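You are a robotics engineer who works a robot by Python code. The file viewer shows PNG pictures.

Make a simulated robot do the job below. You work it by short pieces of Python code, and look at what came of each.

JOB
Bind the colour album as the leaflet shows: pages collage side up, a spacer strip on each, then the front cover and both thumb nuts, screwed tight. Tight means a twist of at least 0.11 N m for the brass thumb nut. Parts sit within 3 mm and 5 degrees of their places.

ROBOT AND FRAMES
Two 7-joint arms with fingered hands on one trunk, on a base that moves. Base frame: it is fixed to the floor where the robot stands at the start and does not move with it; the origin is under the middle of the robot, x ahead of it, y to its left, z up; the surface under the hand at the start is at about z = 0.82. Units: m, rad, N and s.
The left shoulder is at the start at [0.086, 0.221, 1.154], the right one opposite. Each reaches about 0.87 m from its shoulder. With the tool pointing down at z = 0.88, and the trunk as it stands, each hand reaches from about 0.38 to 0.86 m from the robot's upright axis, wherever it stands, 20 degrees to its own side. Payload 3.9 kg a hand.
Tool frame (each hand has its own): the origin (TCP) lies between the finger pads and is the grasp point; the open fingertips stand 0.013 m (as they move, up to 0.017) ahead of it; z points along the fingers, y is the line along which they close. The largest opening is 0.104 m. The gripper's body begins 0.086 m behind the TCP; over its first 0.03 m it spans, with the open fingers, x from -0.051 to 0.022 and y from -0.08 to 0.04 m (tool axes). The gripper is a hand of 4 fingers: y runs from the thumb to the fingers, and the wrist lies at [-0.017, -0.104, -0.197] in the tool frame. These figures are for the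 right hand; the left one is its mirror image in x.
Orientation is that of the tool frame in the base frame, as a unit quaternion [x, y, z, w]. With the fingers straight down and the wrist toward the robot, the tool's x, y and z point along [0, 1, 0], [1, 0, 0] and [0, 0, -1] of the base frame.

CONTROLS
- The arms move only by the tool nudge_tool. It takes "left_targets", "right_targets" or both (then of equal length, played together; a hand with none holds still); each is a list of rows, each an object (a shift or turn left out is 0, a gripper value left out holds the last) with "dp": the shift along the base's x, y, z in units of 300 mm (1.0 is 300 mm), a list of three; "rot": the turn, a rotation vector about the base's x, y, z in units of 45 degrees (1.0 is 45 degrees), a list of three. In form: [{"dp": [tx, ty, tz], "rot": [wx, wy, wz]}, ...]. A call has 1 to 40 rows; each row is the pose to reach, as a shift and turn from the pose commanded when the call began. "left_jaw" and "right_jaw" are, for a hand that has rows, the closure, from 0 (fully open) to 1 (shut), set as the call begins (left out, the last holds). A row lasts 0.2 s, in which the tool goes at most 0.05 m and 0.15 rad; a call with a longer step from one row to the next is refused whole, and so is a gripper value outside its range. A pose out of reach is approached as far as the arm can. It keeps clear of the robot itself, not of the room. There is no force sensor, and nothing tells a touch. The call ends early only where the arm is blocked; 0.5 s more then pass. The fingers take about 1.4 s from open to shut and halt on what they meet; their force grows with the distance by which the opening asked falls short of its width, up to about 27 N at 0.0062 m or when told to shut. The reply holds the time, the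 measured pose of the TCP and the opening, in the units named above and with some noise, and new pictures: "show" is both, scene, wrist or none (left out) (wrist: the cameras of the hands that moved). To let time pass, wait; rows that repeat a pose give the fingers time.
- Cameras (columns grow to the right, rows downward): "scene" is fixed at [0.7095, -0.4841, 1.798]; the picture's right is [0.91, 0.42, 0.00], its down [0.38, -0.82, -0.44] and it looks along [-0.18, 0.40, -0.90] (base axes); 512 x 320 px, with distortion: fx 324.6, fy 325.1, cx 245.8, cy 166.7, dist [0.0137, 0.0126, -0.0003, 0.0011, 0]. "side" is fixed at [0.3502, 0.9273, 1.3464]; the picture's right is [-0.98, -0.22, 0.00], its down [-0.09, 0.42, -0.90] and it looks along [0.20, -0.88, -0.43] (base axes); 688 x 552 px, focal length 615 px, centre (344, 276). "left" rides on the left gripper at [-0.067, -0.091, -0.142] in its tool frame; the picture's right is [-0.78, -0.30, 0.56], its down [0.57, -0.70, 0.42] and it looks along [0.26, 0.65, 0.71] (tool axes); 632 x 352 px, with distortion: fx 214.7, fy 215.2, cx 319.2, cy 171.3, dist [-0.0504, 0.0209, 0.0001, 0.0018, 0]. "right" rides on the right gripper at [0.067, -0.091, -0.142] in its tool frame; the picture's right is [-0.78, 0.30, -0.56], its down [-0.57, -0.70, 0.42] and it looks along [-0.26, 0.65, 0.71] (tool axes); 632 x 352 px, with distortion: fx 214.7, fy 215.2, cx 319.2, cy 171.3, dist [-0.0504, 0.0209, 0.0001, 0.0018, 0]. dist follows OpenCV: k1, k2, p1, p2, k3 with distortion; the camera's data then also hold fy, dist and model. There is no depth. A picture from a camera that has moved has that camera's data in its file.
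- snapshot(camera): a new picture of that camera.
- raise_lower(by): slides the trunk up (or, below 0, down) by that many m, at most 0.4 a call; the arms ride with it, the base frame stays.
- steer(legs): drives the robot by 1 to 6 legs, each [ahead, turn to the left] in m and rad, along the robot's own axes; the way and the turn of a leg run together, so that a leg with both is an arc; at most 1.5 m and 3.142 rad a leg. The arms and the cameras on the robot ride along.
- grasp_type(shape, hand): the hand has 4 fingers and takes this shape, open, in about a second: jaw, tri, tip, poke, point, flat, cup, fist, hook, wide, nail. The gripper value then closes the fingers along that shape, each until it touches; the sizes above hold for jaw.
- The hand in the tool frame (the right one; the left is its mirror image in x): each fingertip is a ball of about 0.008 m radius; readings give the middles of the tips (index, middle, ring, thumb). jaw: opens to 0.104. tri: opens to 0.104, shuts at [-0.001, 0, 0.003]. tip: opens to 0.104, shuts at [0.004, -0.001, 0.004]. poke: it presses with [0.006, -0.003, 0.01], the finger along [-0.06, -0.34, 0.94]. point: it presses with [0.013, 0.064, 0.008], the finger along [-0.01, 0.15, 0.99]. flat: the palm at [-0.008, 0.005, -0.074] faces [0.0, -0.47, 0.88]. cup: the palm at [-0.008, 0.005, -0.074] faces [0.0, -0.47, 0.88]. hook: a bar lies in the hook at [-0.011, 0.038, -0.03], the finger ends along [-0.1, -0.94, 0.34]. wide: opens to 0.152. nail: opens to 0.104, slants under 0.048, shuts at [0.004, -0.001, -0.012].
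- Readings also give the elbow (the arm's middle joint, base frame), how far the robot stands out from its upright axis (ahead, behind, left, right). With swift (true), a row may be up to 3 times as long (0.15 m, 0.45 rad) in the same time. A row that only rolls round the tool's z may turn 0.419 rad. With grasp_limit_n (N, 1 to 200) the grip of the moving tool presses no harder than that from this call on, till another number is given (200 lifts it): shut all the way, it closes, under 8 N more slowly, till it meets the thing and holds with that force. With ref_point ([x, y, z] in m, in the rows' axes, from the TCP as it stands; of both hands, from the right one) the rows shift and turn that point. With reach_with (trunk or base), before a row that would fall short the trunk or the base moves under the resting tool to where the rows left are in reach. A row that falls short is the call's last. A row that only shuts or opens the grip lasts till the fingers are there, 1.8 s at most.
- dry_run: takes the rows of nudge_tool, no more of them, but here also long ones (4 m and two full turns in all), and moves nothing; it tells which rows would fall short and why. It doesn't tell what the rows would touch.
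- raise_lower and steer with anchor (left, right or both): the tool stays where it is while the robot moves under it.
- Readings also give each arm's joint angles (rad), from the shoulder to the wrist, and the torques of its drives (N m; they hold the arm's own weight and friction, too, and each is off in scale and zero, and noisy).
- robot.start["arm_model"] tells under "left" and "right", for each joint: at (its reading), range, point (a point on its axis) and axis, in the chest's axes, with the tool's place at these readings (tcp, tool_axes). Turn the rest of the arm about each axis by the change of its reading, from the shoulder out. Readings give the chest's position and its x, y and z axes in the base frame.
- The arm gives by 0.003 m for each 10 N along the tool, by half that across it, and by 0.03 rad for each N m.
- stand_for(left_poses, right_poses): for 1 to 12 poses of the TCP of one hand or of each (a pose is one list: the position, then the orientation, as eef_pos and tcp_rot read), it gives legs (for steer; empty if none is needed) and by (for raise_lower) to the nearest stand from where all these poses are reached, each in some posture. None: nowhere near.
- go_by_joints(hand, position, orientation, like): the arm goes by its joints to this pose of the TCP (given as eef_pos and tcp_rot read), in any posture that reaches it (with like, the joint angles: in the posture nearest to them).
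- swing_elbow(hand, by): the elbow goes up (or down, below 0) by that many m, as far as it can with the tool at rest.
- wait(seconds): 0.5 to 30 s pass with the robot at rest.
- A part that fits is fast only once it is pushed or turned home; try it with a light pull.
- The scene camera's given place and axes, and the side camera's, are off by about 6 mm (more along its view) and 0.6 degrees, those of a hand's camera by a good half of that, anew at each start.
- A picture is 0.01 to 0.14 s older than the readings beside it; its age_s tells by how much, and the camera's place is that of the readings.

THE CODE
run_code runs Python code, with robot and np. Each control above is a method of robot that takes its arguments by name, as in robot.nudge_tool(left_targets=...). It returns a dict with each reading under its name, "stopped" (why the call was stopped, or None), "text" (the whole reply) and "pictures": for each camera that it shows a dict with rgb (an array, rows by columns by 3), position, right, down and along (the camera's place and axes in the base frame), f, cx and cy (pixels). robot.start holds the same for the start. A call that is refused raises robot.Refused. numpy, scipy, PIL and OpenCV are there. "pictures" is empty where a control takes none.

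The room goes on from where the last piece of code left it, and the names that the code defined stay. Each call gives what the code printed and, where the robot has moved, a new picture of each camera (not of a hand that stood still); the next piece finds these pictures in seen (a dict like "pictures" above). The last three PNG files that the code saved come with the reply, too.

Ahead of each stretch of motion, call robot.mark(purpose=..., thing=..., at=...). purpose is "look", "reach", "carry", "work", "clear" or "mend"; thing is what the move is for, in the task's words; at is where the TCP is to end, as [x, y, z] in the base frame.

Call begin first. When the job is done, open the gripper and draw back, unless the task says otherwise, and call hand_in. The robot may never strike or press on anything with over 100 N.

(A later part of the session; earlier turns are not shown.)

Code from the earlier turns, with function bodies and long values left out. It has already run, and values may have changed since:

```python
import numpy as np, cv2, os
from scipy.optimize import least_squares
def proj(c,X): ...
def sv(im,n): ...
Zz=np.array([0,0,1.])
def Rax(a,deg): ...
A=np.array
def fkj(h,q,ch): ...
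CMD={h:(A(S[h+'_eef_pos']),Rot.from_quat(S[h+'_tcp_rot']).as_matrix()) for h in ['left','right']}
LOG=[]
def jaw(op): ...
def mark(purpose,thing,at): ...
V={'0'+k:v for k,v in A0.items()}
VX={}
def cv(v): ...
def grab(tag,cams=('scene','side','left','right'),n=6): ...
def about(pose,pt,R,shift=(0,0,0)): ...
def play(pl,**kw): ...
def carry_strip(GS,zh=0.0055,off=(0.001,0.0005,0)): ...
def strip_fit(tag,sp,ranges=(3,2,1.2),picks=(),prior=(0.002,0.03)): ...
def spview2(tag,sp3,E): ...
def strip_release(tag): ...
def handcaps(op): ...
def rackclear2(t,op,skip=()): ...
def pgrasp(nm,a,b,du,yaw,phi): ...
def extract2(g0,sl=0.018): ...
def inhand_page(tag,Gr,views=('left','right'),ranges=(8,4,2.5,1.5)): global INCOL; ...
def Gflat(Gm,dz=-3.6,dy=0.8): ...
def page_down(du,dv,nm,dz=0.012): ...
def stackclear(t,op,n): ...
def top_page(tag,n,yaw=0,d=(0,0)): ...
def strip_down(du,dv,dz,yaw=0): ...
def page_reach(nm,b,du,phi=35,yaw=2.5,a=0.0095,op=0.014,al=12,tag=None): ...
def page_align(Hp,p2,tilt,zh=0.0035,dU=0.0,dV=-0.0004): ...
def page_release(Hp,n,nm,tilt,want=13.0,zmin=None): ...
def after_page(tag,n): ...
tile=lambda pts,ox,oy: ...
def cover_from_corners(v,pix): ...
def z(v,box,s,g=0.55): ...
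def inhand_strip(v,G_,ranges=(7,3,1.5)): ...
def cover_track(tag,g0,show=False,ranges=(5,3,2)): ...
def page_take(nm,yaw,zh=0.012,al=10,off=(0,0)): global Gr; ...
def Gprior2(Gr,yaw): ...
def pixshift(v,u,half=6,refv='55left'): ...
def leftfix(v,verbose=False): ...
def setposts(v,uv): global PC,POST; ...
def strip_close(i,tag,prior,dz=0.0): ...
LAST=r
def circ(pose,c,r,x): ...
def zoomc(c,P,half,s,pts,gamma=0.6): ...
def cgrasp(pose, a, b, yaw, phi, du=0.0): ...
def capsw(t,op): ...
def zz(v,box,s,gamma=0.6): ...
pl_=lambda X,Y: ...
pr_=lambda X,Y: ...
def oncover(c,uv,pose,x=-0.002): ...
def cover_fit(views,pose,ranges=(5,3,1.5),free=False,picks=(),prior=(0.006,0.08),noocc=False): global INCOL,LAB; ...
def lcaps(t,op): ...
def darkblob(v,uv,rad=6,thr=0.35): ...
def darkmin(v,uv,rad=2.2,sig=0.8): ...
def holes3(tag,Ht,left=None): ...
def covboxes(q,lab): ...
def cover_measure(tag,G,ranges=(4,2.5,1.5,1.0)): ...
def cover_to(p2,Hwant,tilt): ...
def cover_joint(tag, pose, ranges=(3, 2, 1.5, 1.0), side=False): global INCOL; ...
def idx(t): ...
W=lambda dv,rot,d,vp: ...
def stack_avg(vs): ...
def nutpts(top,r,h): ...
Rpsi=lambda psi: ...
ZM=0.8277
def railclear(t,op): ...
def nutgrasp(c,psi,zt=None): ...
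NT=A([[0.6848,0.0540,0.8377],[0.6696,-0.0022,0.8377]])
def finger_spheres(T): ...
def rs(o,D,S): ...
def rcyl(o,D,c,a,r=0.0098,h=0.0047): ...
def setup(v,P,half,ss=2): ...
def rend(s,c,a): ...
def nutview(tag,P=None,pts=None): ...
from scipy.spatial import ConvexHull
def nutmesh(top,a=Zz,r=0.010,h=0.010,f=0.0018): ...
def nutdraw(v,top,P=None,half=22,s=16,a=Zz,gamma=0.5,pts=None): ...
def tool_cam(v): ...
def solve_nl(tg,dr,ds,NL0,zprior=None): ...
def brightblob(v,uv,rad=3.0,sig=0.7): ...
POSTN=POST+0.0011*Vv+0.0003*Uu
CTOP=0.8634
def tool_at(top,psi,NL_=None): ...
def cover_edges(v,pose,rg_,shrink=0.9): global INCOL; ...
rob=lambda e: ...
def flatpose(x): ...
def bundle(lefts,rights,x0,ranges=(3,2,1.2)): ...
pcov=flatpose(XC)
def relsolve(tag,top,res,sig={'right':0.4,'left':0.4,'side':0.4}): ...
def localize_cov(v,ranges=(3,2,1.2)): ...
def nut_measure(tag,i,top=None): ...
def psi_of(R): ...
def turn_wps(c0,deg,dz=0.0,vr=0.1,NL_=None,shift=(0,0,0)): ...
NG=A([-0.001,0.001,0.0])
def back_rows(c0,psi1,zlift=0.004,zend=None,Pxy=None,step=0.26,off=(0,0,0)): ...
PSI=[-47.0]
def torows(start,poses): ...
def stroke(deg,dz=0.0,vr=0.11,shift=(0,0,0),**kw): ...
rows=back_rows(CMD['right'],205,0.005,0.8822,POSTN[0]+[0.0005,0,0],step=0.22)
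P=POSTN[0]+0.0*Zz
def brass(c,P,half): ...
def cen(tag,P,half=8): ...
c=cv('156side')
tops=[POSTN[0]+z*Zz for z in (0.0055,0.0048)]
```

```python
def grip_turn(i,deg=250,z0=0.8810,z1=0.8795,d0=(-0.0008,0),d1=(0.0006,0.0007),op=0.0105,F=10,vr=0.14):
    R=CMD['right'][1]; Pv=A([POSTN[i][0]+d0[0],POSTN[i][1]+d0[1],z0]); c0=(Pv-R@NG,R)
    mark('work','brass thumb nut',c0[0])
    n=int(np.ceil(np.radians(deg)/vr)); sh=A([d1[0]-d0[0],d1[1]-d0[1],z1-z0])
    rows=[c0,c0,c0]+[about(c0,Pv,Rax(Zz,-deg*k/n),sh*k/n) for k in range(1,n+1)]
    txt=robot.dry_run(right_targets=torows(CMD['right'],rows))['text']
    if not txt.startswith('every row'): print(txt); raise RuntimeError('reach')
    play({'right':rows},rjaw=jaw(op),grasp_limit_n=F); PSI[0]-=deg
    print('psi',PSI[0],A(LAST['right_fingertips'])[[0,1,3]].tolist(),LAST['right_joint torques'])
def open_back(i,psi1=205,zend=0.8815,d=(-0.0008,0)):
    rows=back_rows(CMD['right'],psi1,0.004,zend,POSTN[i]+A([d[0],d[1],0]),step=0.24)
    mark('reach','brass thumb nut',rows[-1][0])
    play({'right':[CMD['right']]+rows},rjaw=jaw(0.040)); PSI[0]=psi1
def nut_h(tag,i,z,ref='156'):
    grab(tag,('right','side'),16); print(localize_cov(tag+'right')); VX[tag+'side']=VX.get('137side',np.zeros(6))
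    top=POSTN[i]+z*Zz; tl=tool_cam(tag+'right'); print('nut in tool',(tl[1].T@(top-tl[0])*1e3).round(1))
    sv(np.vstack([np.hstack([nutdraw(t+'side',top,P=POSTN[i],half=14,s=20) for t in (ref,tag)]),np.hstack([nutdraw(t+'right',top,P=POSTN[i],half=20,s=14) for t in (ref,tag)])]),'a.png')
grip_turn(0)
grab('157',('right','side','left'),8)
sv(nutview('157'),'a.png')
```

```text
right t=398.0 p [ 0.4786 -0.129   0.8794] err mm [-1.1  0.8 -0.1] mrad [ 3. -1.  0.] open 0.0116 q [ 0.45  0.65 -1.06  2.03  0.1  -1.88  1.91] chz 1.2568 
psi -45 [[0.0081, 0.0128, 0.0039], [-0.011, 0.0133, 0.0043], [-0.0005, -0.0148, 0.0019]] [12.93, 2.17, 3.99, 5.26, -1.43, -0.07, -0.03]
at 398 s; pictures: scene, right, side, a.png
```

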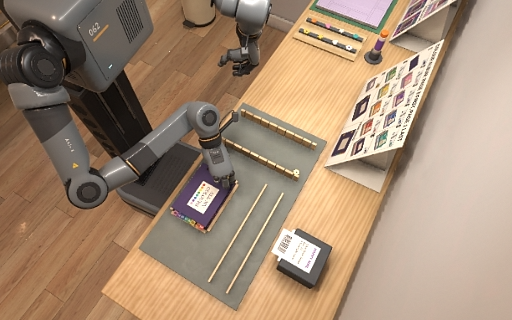

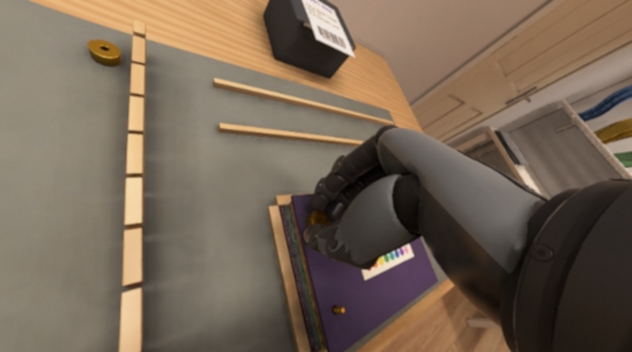

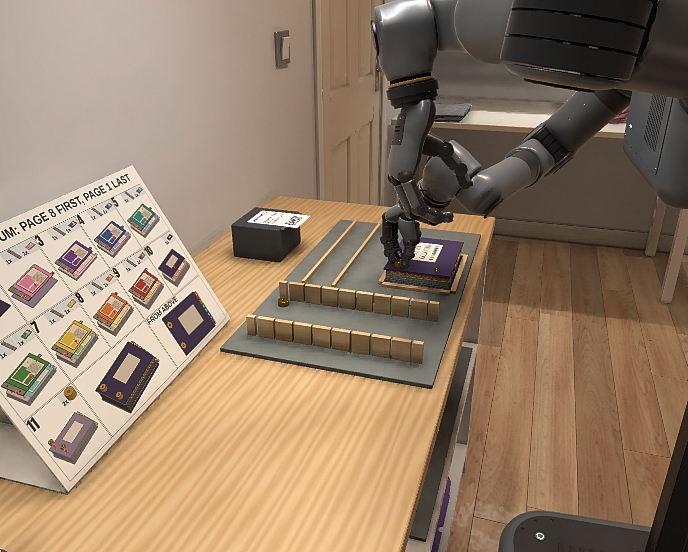

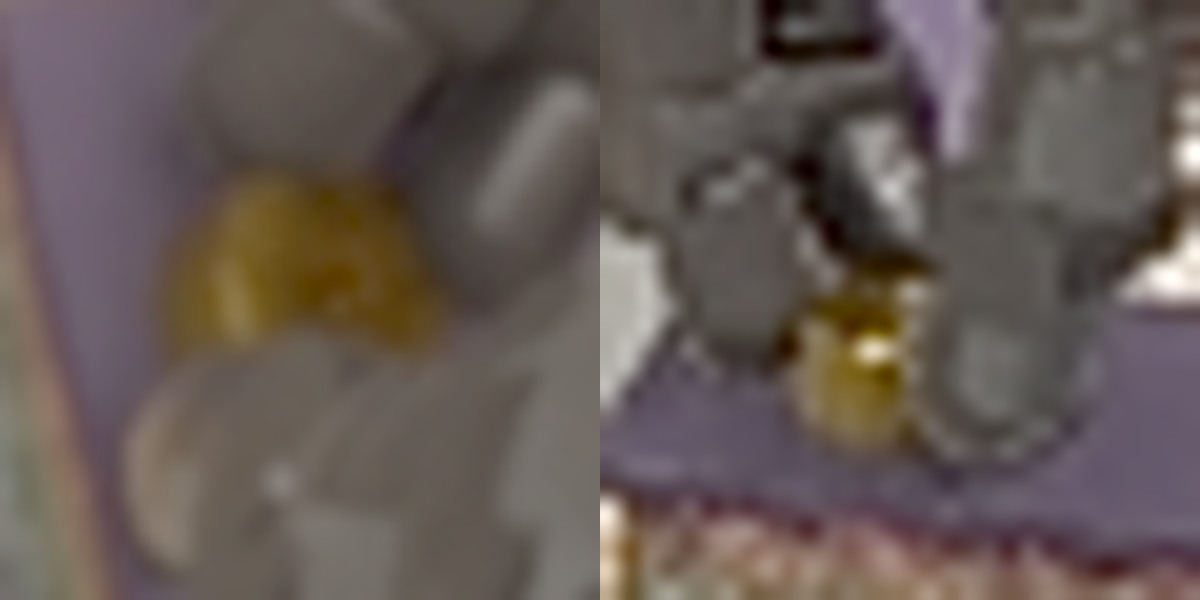

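```python
open_back(0)
nut_h('158',0,0.0041)
```

```text
right t=403.7 p [ 0.4797 -0.1333  0.8798] err mm [ 0.1 -0.9 -1.7] mrad [ 3.  5. -2.] open 0.0395 q [ 1.22  0.68 -1.45  1.54  1.78 -1.79 -2.47] chz 1.2564 
(143, 0.15, [-1.0, 0.1, -0.9, 1.5, 1.5, -1.2])
nut in tool [-2.4  0.6  4.5]
at 404 s; pictures: scene, right, side, a.png
```

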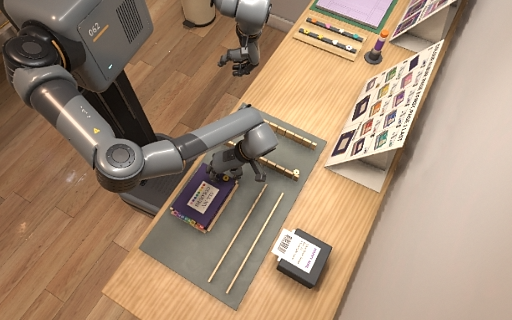

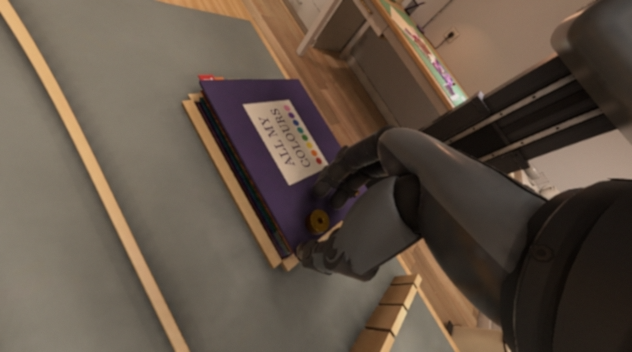

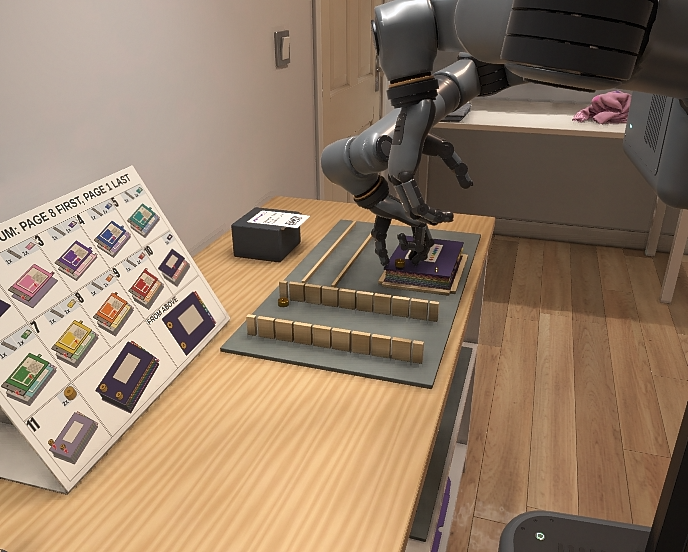

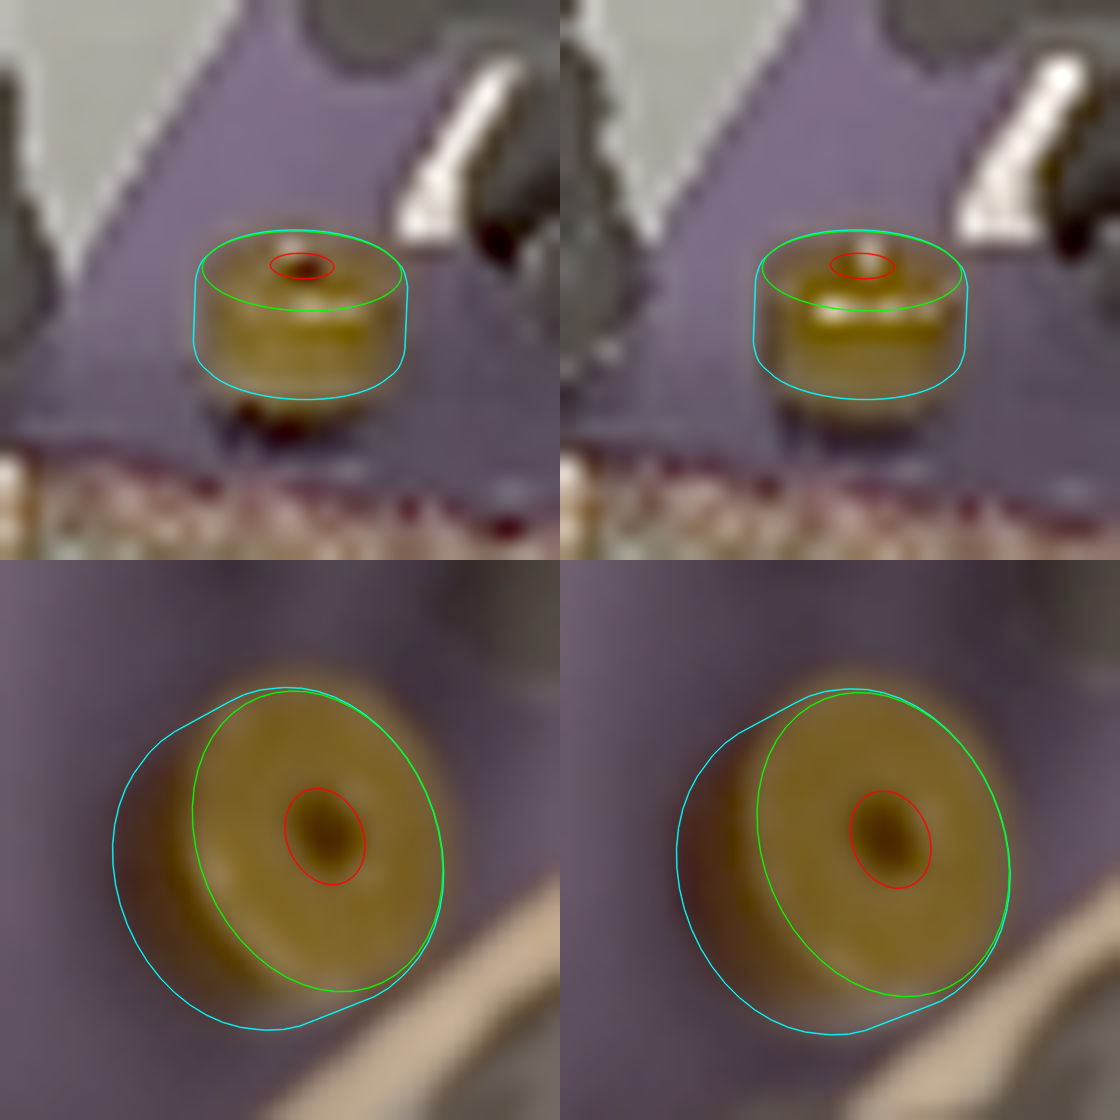

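```python
def hole_z(tag,i,z0):
    c=cv(tag+'right'); top=POSTN[i]+z0*Zz; u=proj(c,top)[0]; x0,y0=int(round(u[0]))-4,int(round(u[1]))-4
    im=c['rgb'][y0:y0+9,x0:x0+9].astype(np.float32)[...,:2].mean(-1)
    yy,xx=np.mgrid[:9,:9]
    f=lambda p:(p[0]+p[6]*(xx-4)+p[7]*(yy-4)-p[1]*np.exp(-((xx-p[2])**2/(2*p[4]**2)+(yy-p[3])**2/(2*p[5]**2)))-im).ravel()
    s=least_squares(f,[im.max(),im.max()-im.min(),4,4,1.5,1.5,0,0]); q=A([x0+s.x[2],y0+s.x[3]])
    J=(proj(c,top+0.001*Zz)-proj(c,top))[0]; d=q-u; dz=d@J/(J@J)
    return round(z0*1e3+dz,2),round(float(np.cross(J,d)/np.linalg.norm(J)),2)
def side_dz(tag,ref,i):
    c=cv(ref+'side'); u=proj(c,POSTN[i])[0]; x0,y0=int(u[0])-7,int(u[1])-7
    def f(t):
        im=V[t+'side']['rgb'][y0:y0+15,x0:x0+15].astype(np.float32); y=(im[...,0]+im[...,1])/2-im[...,2]
        return np.clip(y+10,0,None)
    out=[]
    for t in (ref,tag):
        m=f(t); yy,xx=np.mgrid[:15,:15]; m=m[:14]; out.append(((m*xx[:14]).sum()/m.sum(),(m*yy[:14]).sum()/m.sum()))
    return np.round([(out[1][0]-out[0][0]),(out[1][1]-out[0][1])/0.483],2)
for t,z in (('151',0.0055),('156',0.0048),('158',0.0042)): print(t,hole_z(t,0,z),side_dz(t,'151',0))
grip_turn(0,d0=(-0.0012,0.0006)); open_back(0,d=(-0.0012,0.0006)); nut_h('159',0,0.0037); print(hole_z('159',0,0.0037),side_dz('159','151',0))
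```

```text
151 (np.float64(4.93), -0.33) [0. 0.]
156 (np.float64(4.24), -0.12) [-0.1   0.53]
158 (np.float64(3.63), -0.26) [-0.    0.46]
right t=411.7 p [ 0.4787 -0.1303  0.8791] err mm [-1.  -0.5 -0.4] mrad [ 2. -4. -6.] open 0.0129 q [ 0.48  0.68 -1.09  2.04  0.13 -1.87  1.95] chz 1.2567 
psi -45 [[0.0083, 0.0111, 0.004], [-0.0107, 0.0106, 0.0033], [0.0009, -0.015, 0.0028]] [12.39, 0.73, 4.19, 4.82, -1.15, 0.4, 0.15]
right t=417.4 p [ 0.4799 -0.1309  0.8815] err mm [0.7 0.9 0. ] mrad [ 3.  1. -2.] open 0.0388 q [ 1.24  0.68 -1.48  1.54  1.8  -1.76 -2.48] chz 1.2589 
(169, 0.18, [-1.4, -0.5, -0.8, 1.3, -0.1, -1.7])
nut in tool [-1.1  1.5  6.3]
(np.float64(3.15), -0.07) [-0.13  0.84]
at 417 s; pictures: scene, side, a.png
```

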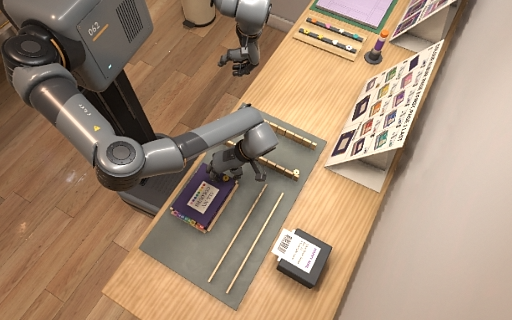

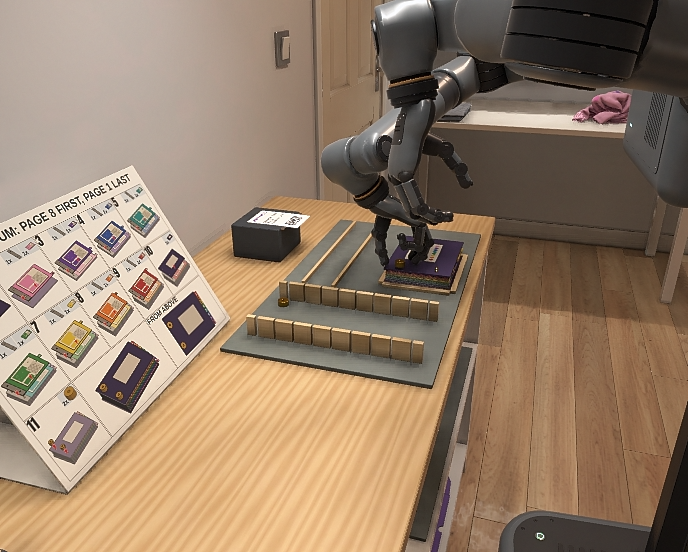

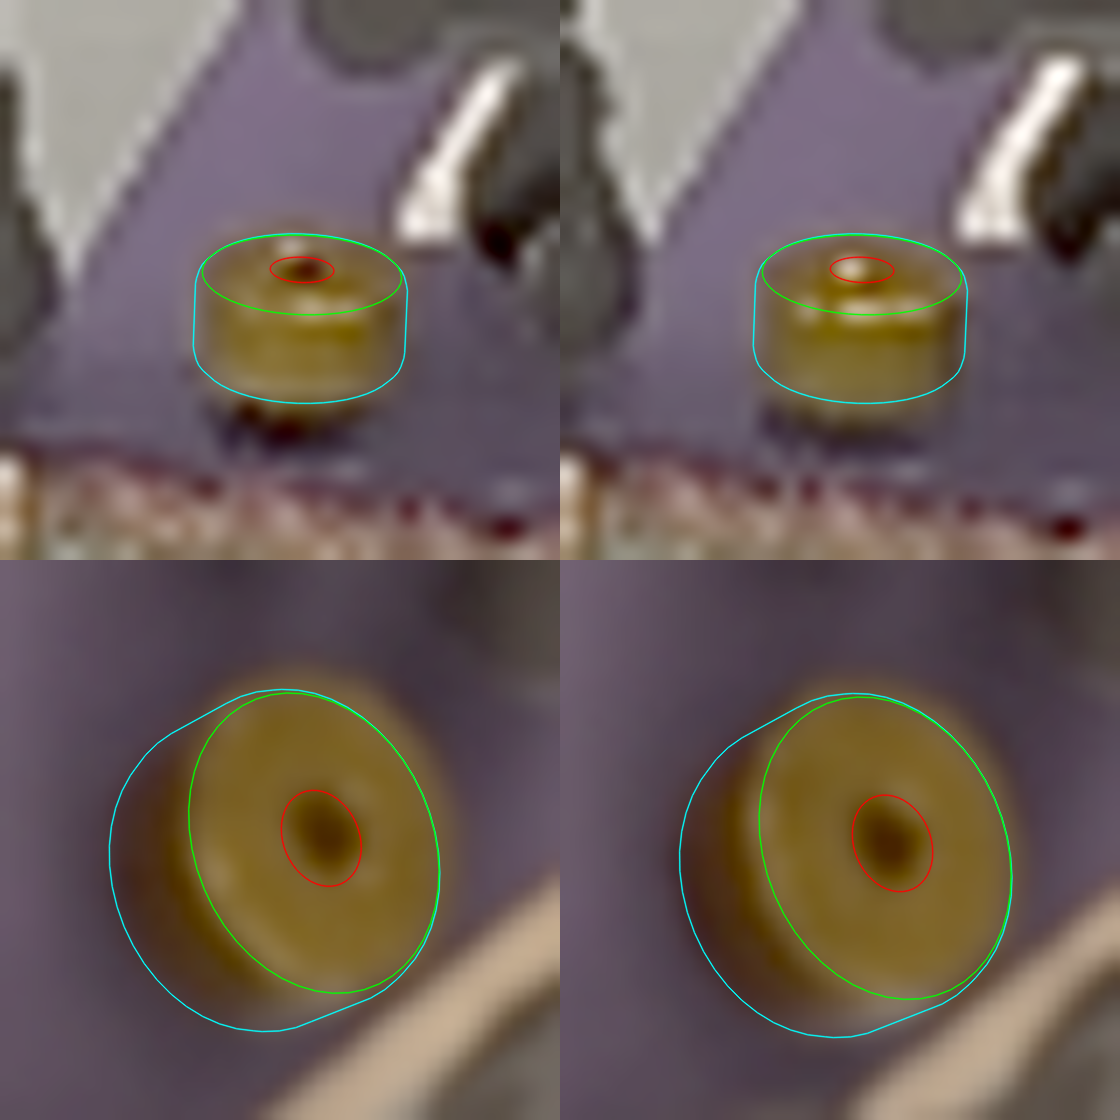

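```python
grip_turn(0,z0=0.8795,z1=0.8786,d0=(-0.0012,0.0004)); grab('160',('right','side'),6); v=nutview('160')
open_back(0,zend=0.8805,d=(-0.0012,0.0004)); nut_h('161',0,0.0031,'159'); print(hole_z('161',0,0.0031),side_dz('161','151',0))
sv(v,'b.png')
```

```text
right t=424.9 p [ 0.4784 -0.1297  0.8767] err mm [-1.3  0.1 -1.9] mrad [ 3.  3. -6.] open 0.0117 q [ 0.51  0.69 -1.11  2.04  0.16 -1.87  1.98] chz 1.2572 
psi -45 [[0.0078, 0.0127, 0.004], [-0.0112, 0.0115, 0.003], [0.0004, -0.0154, 0.0025]] [13.44, 2.45, 4.87, 4.48, -1.7, -0.35, -0.03]
right t=430.6 p [ 0.4776 -0.1338  0.8797] err mm [-1.6 -1.8 -0.8] mrad [ 3.  1. -2.] open 0.0409 q [ 1.26  0.68 -1.51  1.54  1.82 -1.74 -2.48] chz 1.2592 
(136, 0.13, [-1.5, -0.4, -0.5, 1.5, 1.7, -0.9])
nut in tool [-2.5 -2.   5. ]
(np.float64(3.39), 0.14) [-0.19  1.42]
at 431 s; pictures: scene, side, a.png, b.png
```

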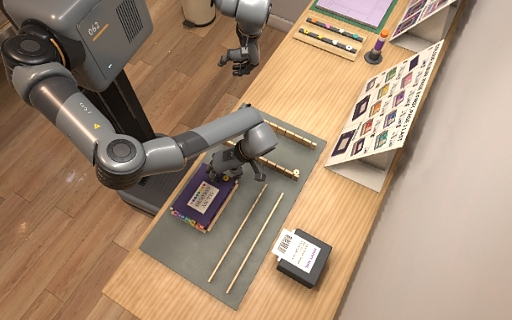

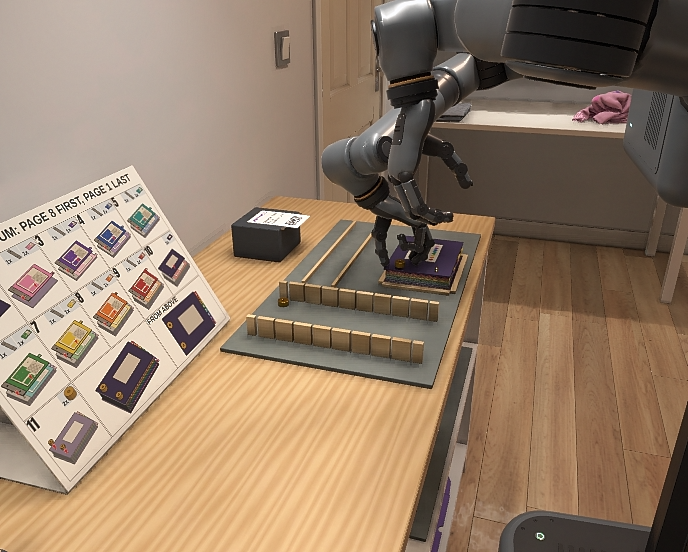

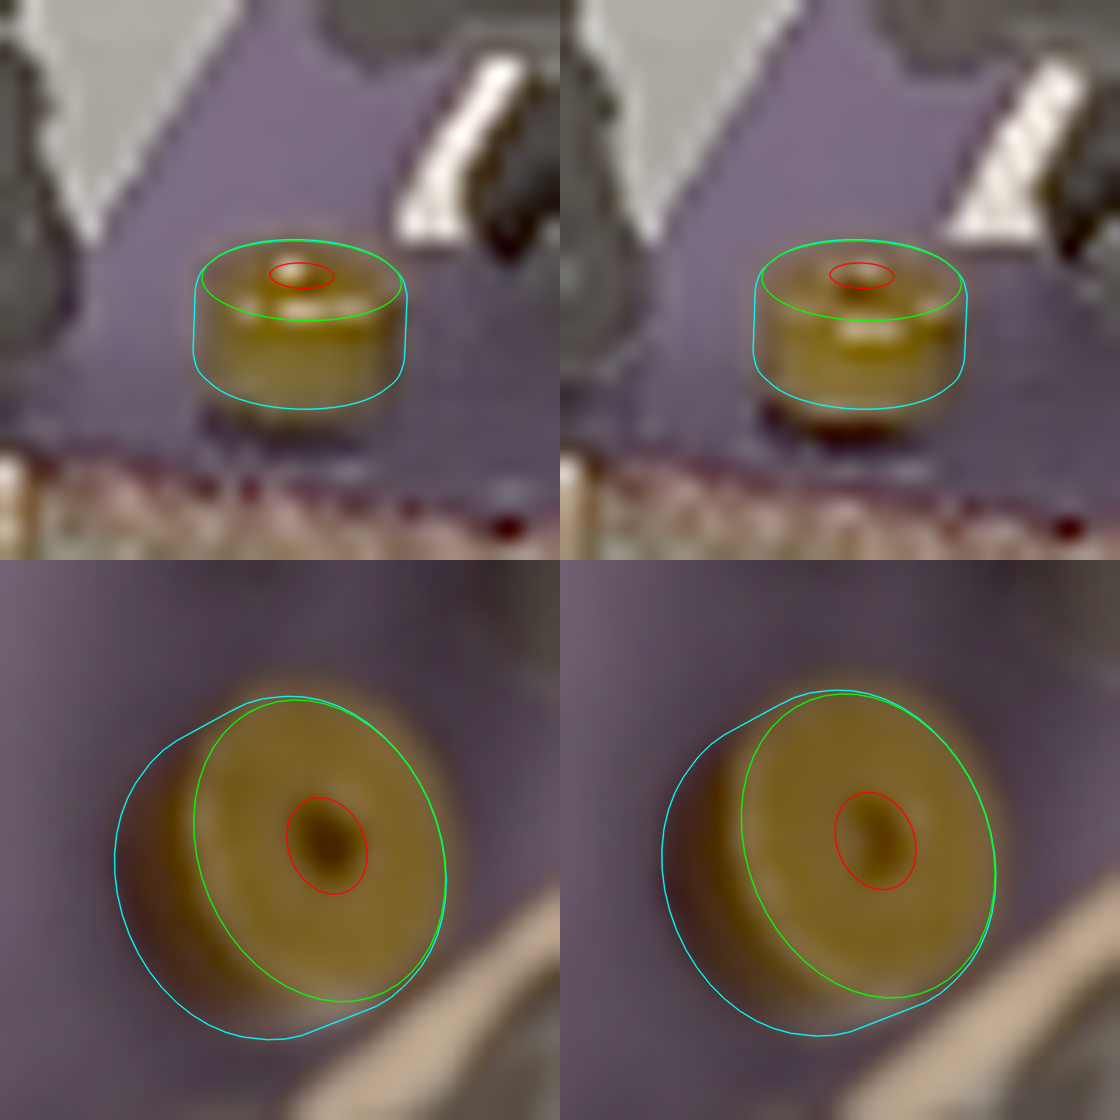

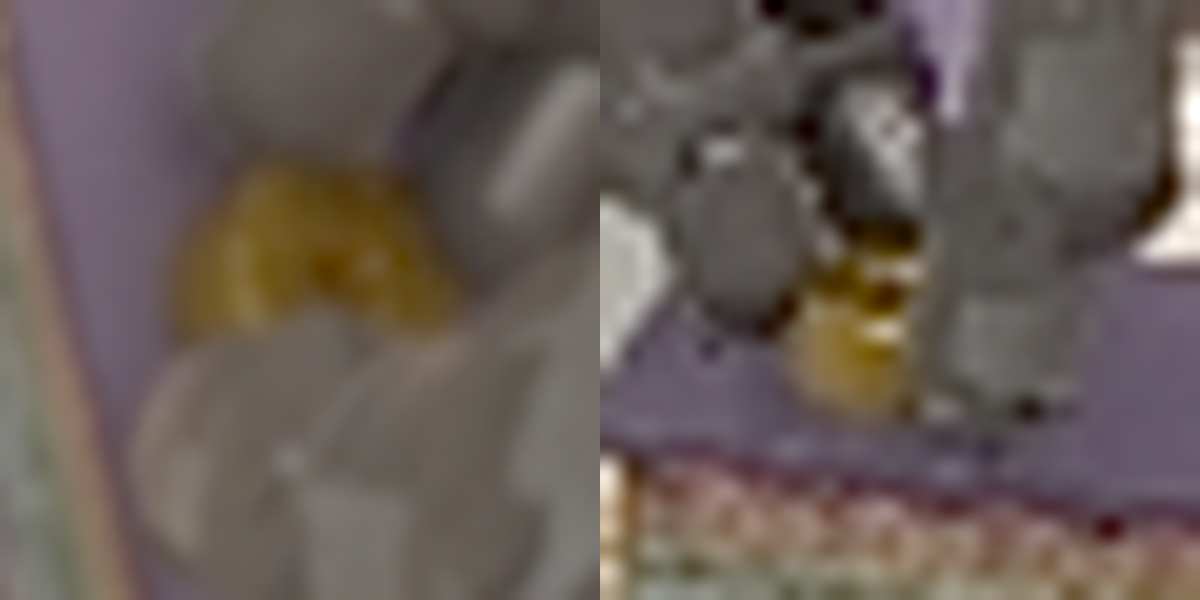

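```python
from scipy.ndimage import map_coordinates
def rim_z(tag,i,z0):
    c=cv(tag+'right'); top=POSTN[i]+z0*Zz; M,Hh,Rr=nutmesh(top,Zz); U_=proj(c,M); h=U_[ConvexHull(U_).vertices]
    cc=h.mean(0); im=(c['rgb'].astype(np.float32)/255)**2.2; b=im[...,2]
    ang=np.linspace(0,2*np.pi,48,endpoint=False); J=(proj(c,top+0.001*Zz)-proj(c,top))[0]
    Aa=[];d=[]
    for a in ang:
        n=A([np.cos(a),np.sin(a)]); p=h[np.argmax(h@n)]
        s=np.linspace(-3.5,3.5,29); q=p+s[:,None]*n; v=map_coordinates(b,[q[:,1],q[:,0]],order=3)
        lo,hi=v[:3].mean(),v[-3:].mean()
        if hi-lo<0.006: continue
        t=np.clip((v-lo)/(hi-lo),0,1); e=3.5-t.mean()*7.25+0.125
        Aa.append([n[0],n[1],1]); d.append(e)
    Aa=A(Aa); d=A(d); s=least_squares(lambda x:Aa@x-d,np.zeros(3),loss='soft_l1',f_scale=0.2); x=s.x
    return round(float(z0*1e3+x[:2]@J/(J@J)),2),round(float(np.cross(J,x[:2])/np.linalg.norm(J)),2),round(float(x[2]),2),len(d)
for t,z in (('151',0.0055),('156',0.0048),('158',0.0042),('159',0.0037),('161',0.0031)): print(t,rim_z(t,0,z))
grip_turn(0,deg=248,z0=0.8795,z1=0.8790,d0=(-0.0006,0.0010)); grab('162',('right','side'),6); v=nutview('162')
open_back(0,zend=0.8805,d=(-0.0008,0.0006)); nut_h('163',0,0.0025,'161'); print(rim_z('163',0,0.0025),side_dz('163','151',0))
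sv(v,'b.png')
```

```text
151 (5.03, 0.53, 1.32, 25)
156 (4.17, 0.84, 1.33, 22)
158 (3.66, 0.59, 1.33, 22)
159 (3.32, 0.68, 1.37, 23)
161 (3.27, 0.47, 1.47, 23)
right t=437.8 p [ 0.4784 -0.1288  0.8782] err mm [-1.2  1.  -0.8] mrad [ 2. -4. -6.] open 0.0123 q [ 0.56  0.74 -1.16  2.07  0.2  -1.84  2.  ] chz 1.257 
psi -43 [[0.0076, 0.0131, 0.0046], [-0.0112, 0.0119, 0.0032], [0.0008, -0.0144, 0.0026]] [14.19, 1.87, 5.07, 4.04, -1.74, 0.12, 0.16]
right t=443.5 p [ 0.4796 -0.1319  0.8786] err mm [-0.  -0.1 -1.9] mrad [ 4.  2. -2.] open 0.0398 q [ 1.28  0.68 -1.54  1.53  1.83 -1.72 -2.49] chz 1.2591 
(157, 0.14, [-0.5, -0.3, -1.5, -0.3, 2.6, 0.3])
nut in tool [-0.8  1.3  5.7]
(2.82, 0.66, 1.43, 25) [-0.16  1.85]
at 444 s; pictures: scene, side, a.png, b.png
```

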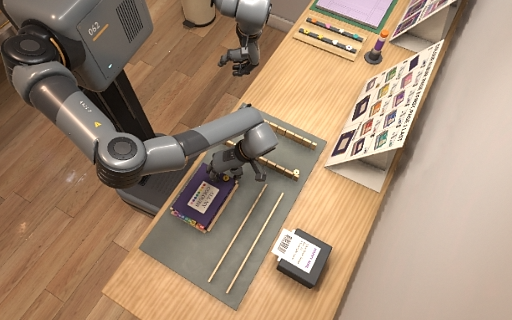

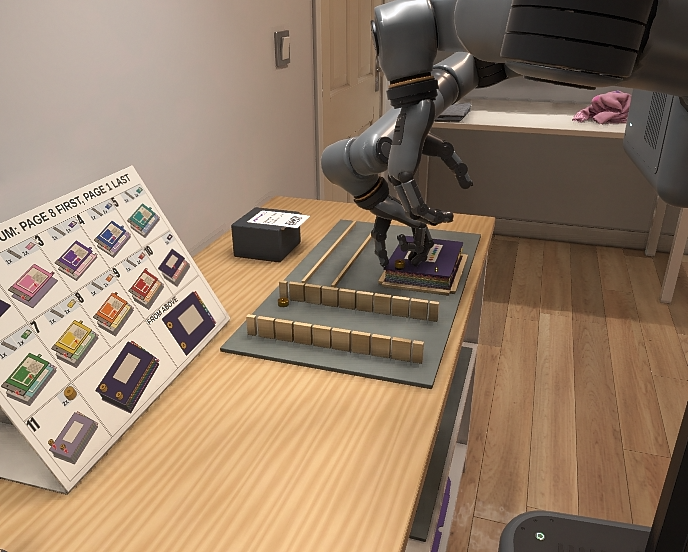

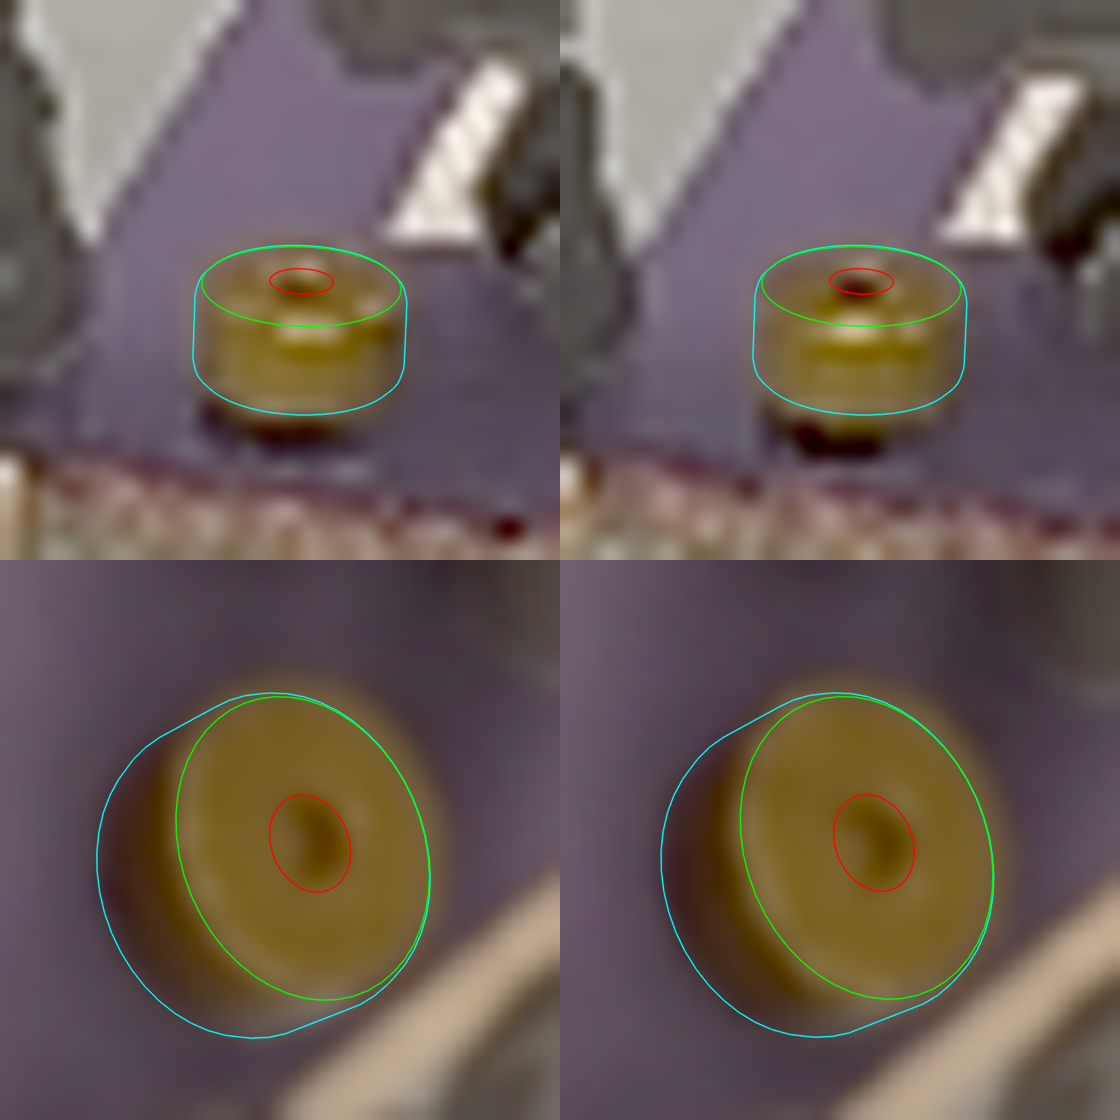

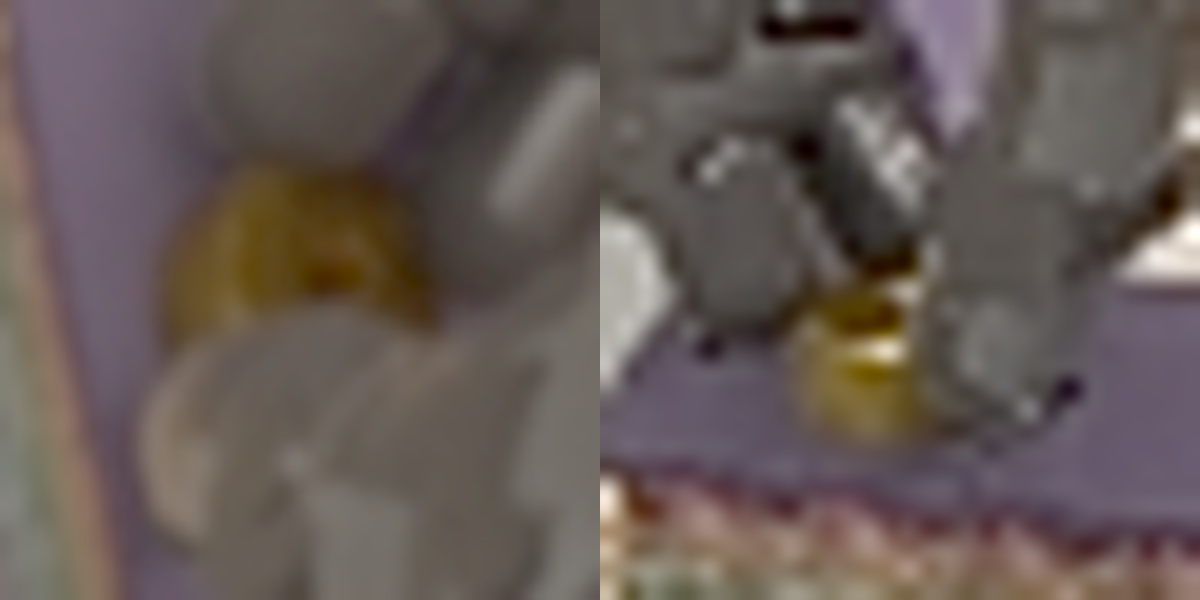

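```python
grip_turn(0,deg=245,z0=0.8797,z1=0.8786,d0=(-0.0008,0.0006),d1=(0.0006,0.0003),op=0.0095,F=13); grab('164',('right','side'),6); v=nutview('164')
open_back(0,psi1=208,zend=0.8805,d=(-0.0008,0.0006)); nut_h('165',0,0.0022,'163'); print(rim_z('165',0,0.0022),side_dz('165','151',0))
sv(v,'b.png')
```

```text
right t=451.6 p [ 0.4806 -0.1302  0.883 ] err mm [ 1.  -0.   4.4] mrad [ -0. -13.  -2.] open 0.0104 q [ 0.59  0.78 -1.2   2.09  0.22 -1.79  2.  ] chz 1.2563 
psi -40 [[0.009, 0.0091, 0.0026], [-0.0106, 0.0107, 0.0031], [-0.003, -0.0082, 0.0012]] [10.77, 2.72, 2.52, 2.51, -0.37, 0.06, 0.02]
right t=457.0 p [ 0.4798 -0.1316  0.8785] err mm [ 0.2  0.1 -2. ] mrad [ 1.  2. -0.] open 0.0397 q [ 1.32  0.67 -1.58  1.54  1.84 -1.71 -2.52] chz 1.257 
(114, 0.08, [-0.9, -1.7, -1.1, 1.7, -0.8, -0.3])
nut in tool [-2.4  0.3  5.8]
(2.91, 0.55, 1.66, 20) [-0.17  1.85]
at 457 s; pictures: scene, right, side, a.png, b.png
```

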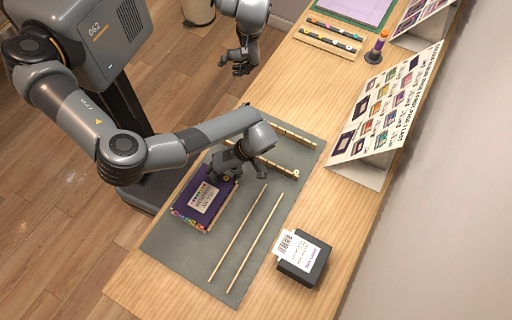

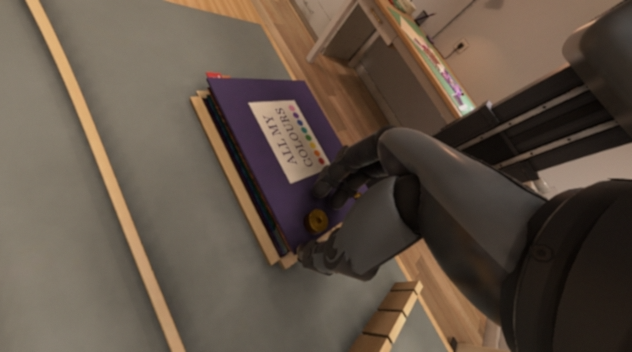

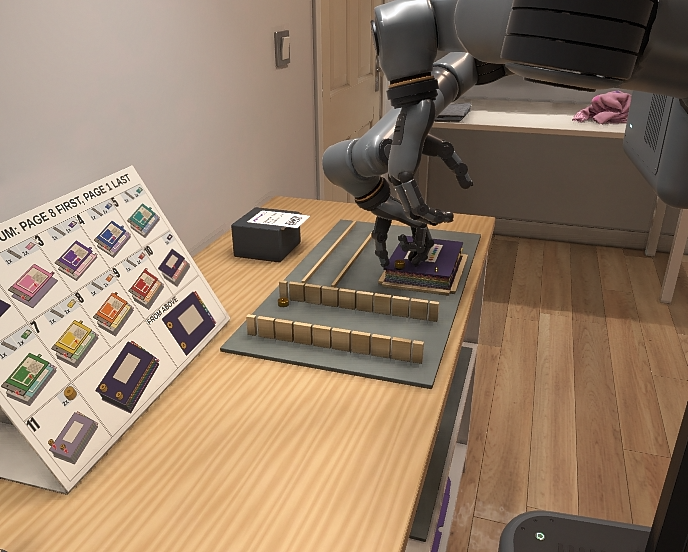

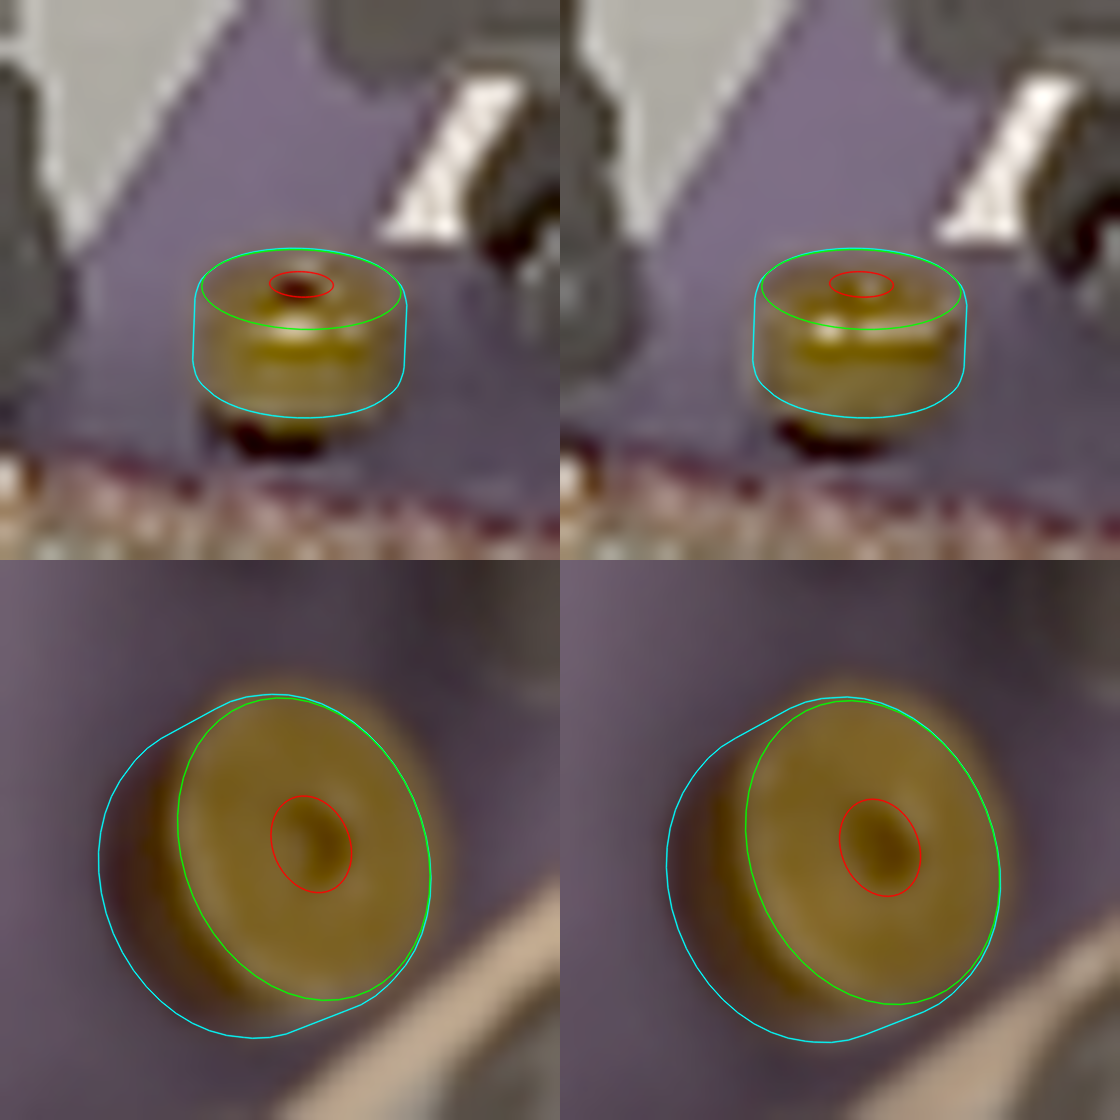

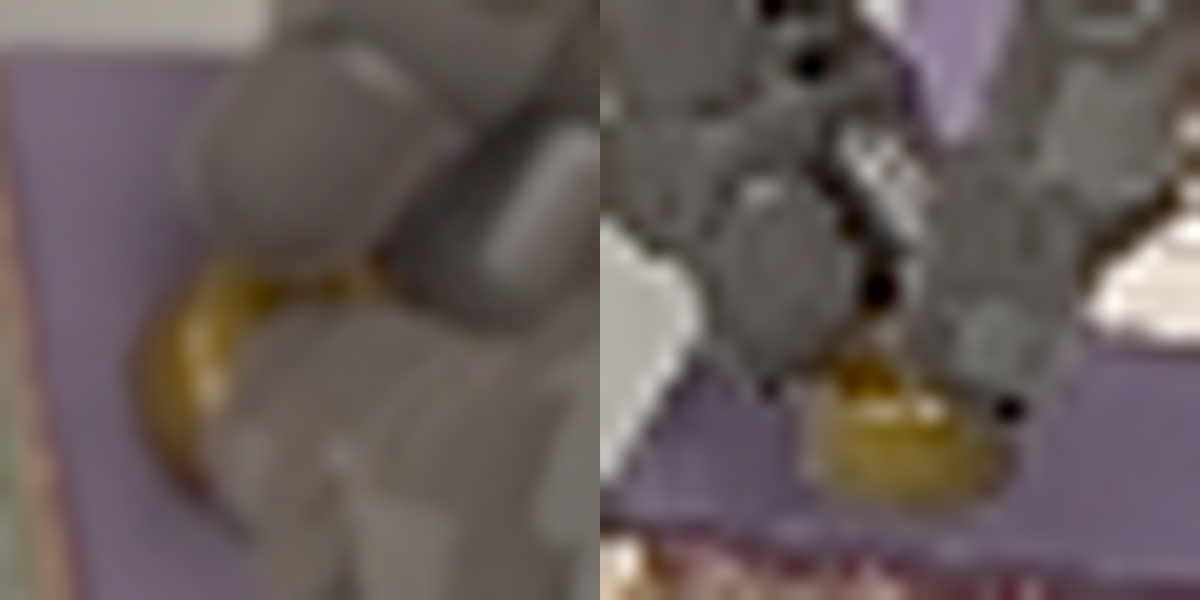

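```python
am=robot.start['arm_model']['right']; print(am if len(str(am))<2500 else str(am)[:2500])
for r in LOG[-14:]:
    print(r['t'],r['right_eef_pos'],r['right_opening'],r['right_joint torques'],A(r['right_fingertips'])[[0,1,3]].tolist())
```

```text
{'at': [0.88977, 1.37794, -0.57352, 2.16176, 1.17007, -1.42768, 0.95627], 'range': [[-1.15192, 2.96706], [-0.40143, 2.56563], [-2.56563, 2.56563], [0.03491, 2.51327], [-2.86234, 2.86234], [-2.00713, 2.00713], [-3.00197, 3.00197]], 'point': [[0.0698, -0.1535, 0.0001], [0.0857, -0.2208, 0.0074], [0.1176, -0.3014, 0.0053], [0.2189, -0.4792, 0.0081], [0.3021, -0.4082, 0.0369], [0.468, -0.2565, 0.1204], [0.5011, -0.2566, 0.0765]], 'axis': [[-0.0001, -0.9553, 0.2956], [-0.6294, -0.2296, -0.7424], [0.3677, -0.9297, -0.0241], [-0.2336, -0.1174, 0.9652], [0.5426, 0.808, 0.2296], [0.6518, -0.5774, 0.4916], [0.6019, -0.0006, -0.7986]], 'slides': [False, False, False, False, False, False, False], 'tcp': [0.5724, -0.2398, -0.0761], 'tool_axes': [[0.0012, 1.0, 0.0002], [1.0, -0.0012, 0.0001], [0.0001, 0.0002, -1.0]]}
374.8 [0.4786, -0.1304, 0.8787] 0.0143 [19.39, 4.11, 6.2, 1.23, -0.31, -0.44, -0.05] [[0.0081, 0.0147, 0.0045], [-0.0104, 0.0122, 0.0034], [-0.0003, -0.0162, 0.0032]]
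381.6 [0.4768, -0.1319, 0.8804] 0.0122 [11.57, 4.52, 6.09, 4.79, -1.08, 0.73, 0.04] [[0.0082, 0.0137, 0.0039], [-0.0116, 0.0111, 0.0033], [0.0001, -0.0162, 0.003]]
384.7 [0.4782, -0.1305, 0.8788] 0.0123 [13.48, 0.79, 4.72, 4.82, -1.41, 0.25, 0.12] [[0.0083, 0.0132, 0.0031], [-0.0114, 0.0113, 0.0033], [0.0001, -0.0162, 0.003]]
390.5 [0.482, -0.1317, 0.88] 0.0415 [19.17, 4.16, 6.02, 1.44, -0.43, -0.5, 0.06] [[0.0093, 0.028, 0.004], [-0.011, 0.0284, 0.0036], [-0.0001, -0.0294, 0.0034]]
398.0 [0.4786, -0.129, 0.8794] 0.0116 [12.93, 2.17, 3.99, 5.26, -1.43, -0.07, -0.03] [[0.0081, 0.0128, 0.0039], [-0.011, 0.0133, 0.0043], [-0.0005, -0.0148, 0.0019]]
403.7 [0.4797, -0.1333, 0.8798] 0.0395 [19.44, 4.35, 5.74, 1.28, -0.34, -0.5, 0.04] [[0.009, 0.0278, 0.0044], [-0.011, 0.0275, 0.0041], [0.0002, -0.0281, 0.0035]]
411.7 [0.4787, -0.1303, 0.8791] 0.0129 [12.39, 0.73, 4.19, 4.82, -1.15, 0.4, 0.15] [[0.0083, 0.0111, 0.004], [-0.0107, 0.0106, 0.0033], [0.0009, -0.015, 0.0028]]
417.4 [0.4799, -0.1309, 0.8815] 0.0388 [18.66, 4.51, 5.78, 1.24, -0.31, -0.48, 0.03] [[0.0085, 0.0274, 0.0036], [-0.0112, 0.0274, 0.0041], [0.0011, -0.028, 0.003]]
424.9 [0.4784, -0.1297, 0.8767] 0.0117 [13.44, 2.45, 4.87, 4.48, -1.7, -0.35, -0.03] [[0.0078, 0.0127, 0.004], [-0.0112, 0.0115, 0.003], [0.0004, -0.0154, 0.0025]]
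430.6 [0.4776, -0.1338, 0.8797] 0.0409 [19.33, 4.88, 6.02, 1.03, -0.24, -0.48, -0.03] [[0.0091, 0.0273, 0.0042], [-0.0104, 0.028, 0.003], [-0.0003, -0.029, 0.0026]]
437.8 [0.4784, -0.1288, 0.8782] 0.0123 [14.19, 1.87, 5.07, 4.04, -1.74, 0.12, 0.16] [[0.0076, 0.0131, 0.0046], [-0.0112, 0.0119, 0.0032], [0.0008, -0.0144, 0.0026]]
443.5 [0.4796, -0.1319, 0.8786] 0.0398 [20.13, 4.75, 5.78, 1.16, -0.37, -0.47, 0.02] [[0.0086, 0.0268, 0.004], [-0.0112, 0.0273, 0.0046], [-0.0001, -0.0292, 0.0032]]
451.6 [0.4806, -0.1302, 0.883] 0.0104 [10.77, 2.72, 2.52, 2.51, -0.37, 0.06, 0.02] [[0.009, 0.0091, 0.0026], [-0.0106, 0.0107, 0.0031], [-0.003, -0.0082, 0.0012]]
457.0 [0.4798, -0.1316, 0.8785] 0.0397 [20.0, 3.79, 6.19, -0.01, -0.27, -0.62, 0.04] [[0.0093, 0.0286, 0.0049], [-0.0112, 0.0286, 0.0042], [-0.0001, -0.0295, 0.0026]]
at 457 s; pictures: none, as the robot has not moved
```

```python
def jac(r): 
    p,R,P,J=fkj('right',A(r['right_joint angles']),A(r['chest position'])); return p,R,P,J
r1,r0=LOG[-2],LOG[-4]
p,R,P,J=jac(r1); print('q7 axis in tool',(R.T@J[3:,6]).round(3),'lever',(R.T@J[:3,6]).round(4))
base=np.mean([A(LOG[k]['right_joint torques']) for k in (-4,-6,-8,-10)],0); dt=A(r1['right_joint torques'])-base
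W=1/A([0.8,0.8,0.6,0.6,0.25,0.25,0.08])
F=np.linalg.lstsq((J[:3].T)*W[:,None],dt*W,rcond=None)[0]; print('force on the nut',F.round(1),(dt-J[:3].T@F).round(2))
# height of the nut: compare with nut on the mat in the side camera
c=cv('165side')
ims=[nutdraw('165side',A([NT[1][0],NT[1][1],ZM+0.010]),half=12,s=26),nutdraw('165side',POSTN[0]+0.0015*Zz,half=12,s=26),nutdraw('165right',POSTN[0]+0.0015*Zz,half=20,s=16)[:624,:624]]
sv(np.hstack(ims),'a.png'); print(CTOP,pcov[0])
```

```text
q7 axis in tool [-0.     0.602  0.799] lever [ 0.0349  0.0135 -0.0101]
force on the nut [ 1.1 -1.1 -7.9] [ 0.37  0.11  0.05  0.02  0.13 -0.03  0.02]
0.8634 [ 0.4372 -0.2022  0.8612]
at 457 s; pictures: a.png
```

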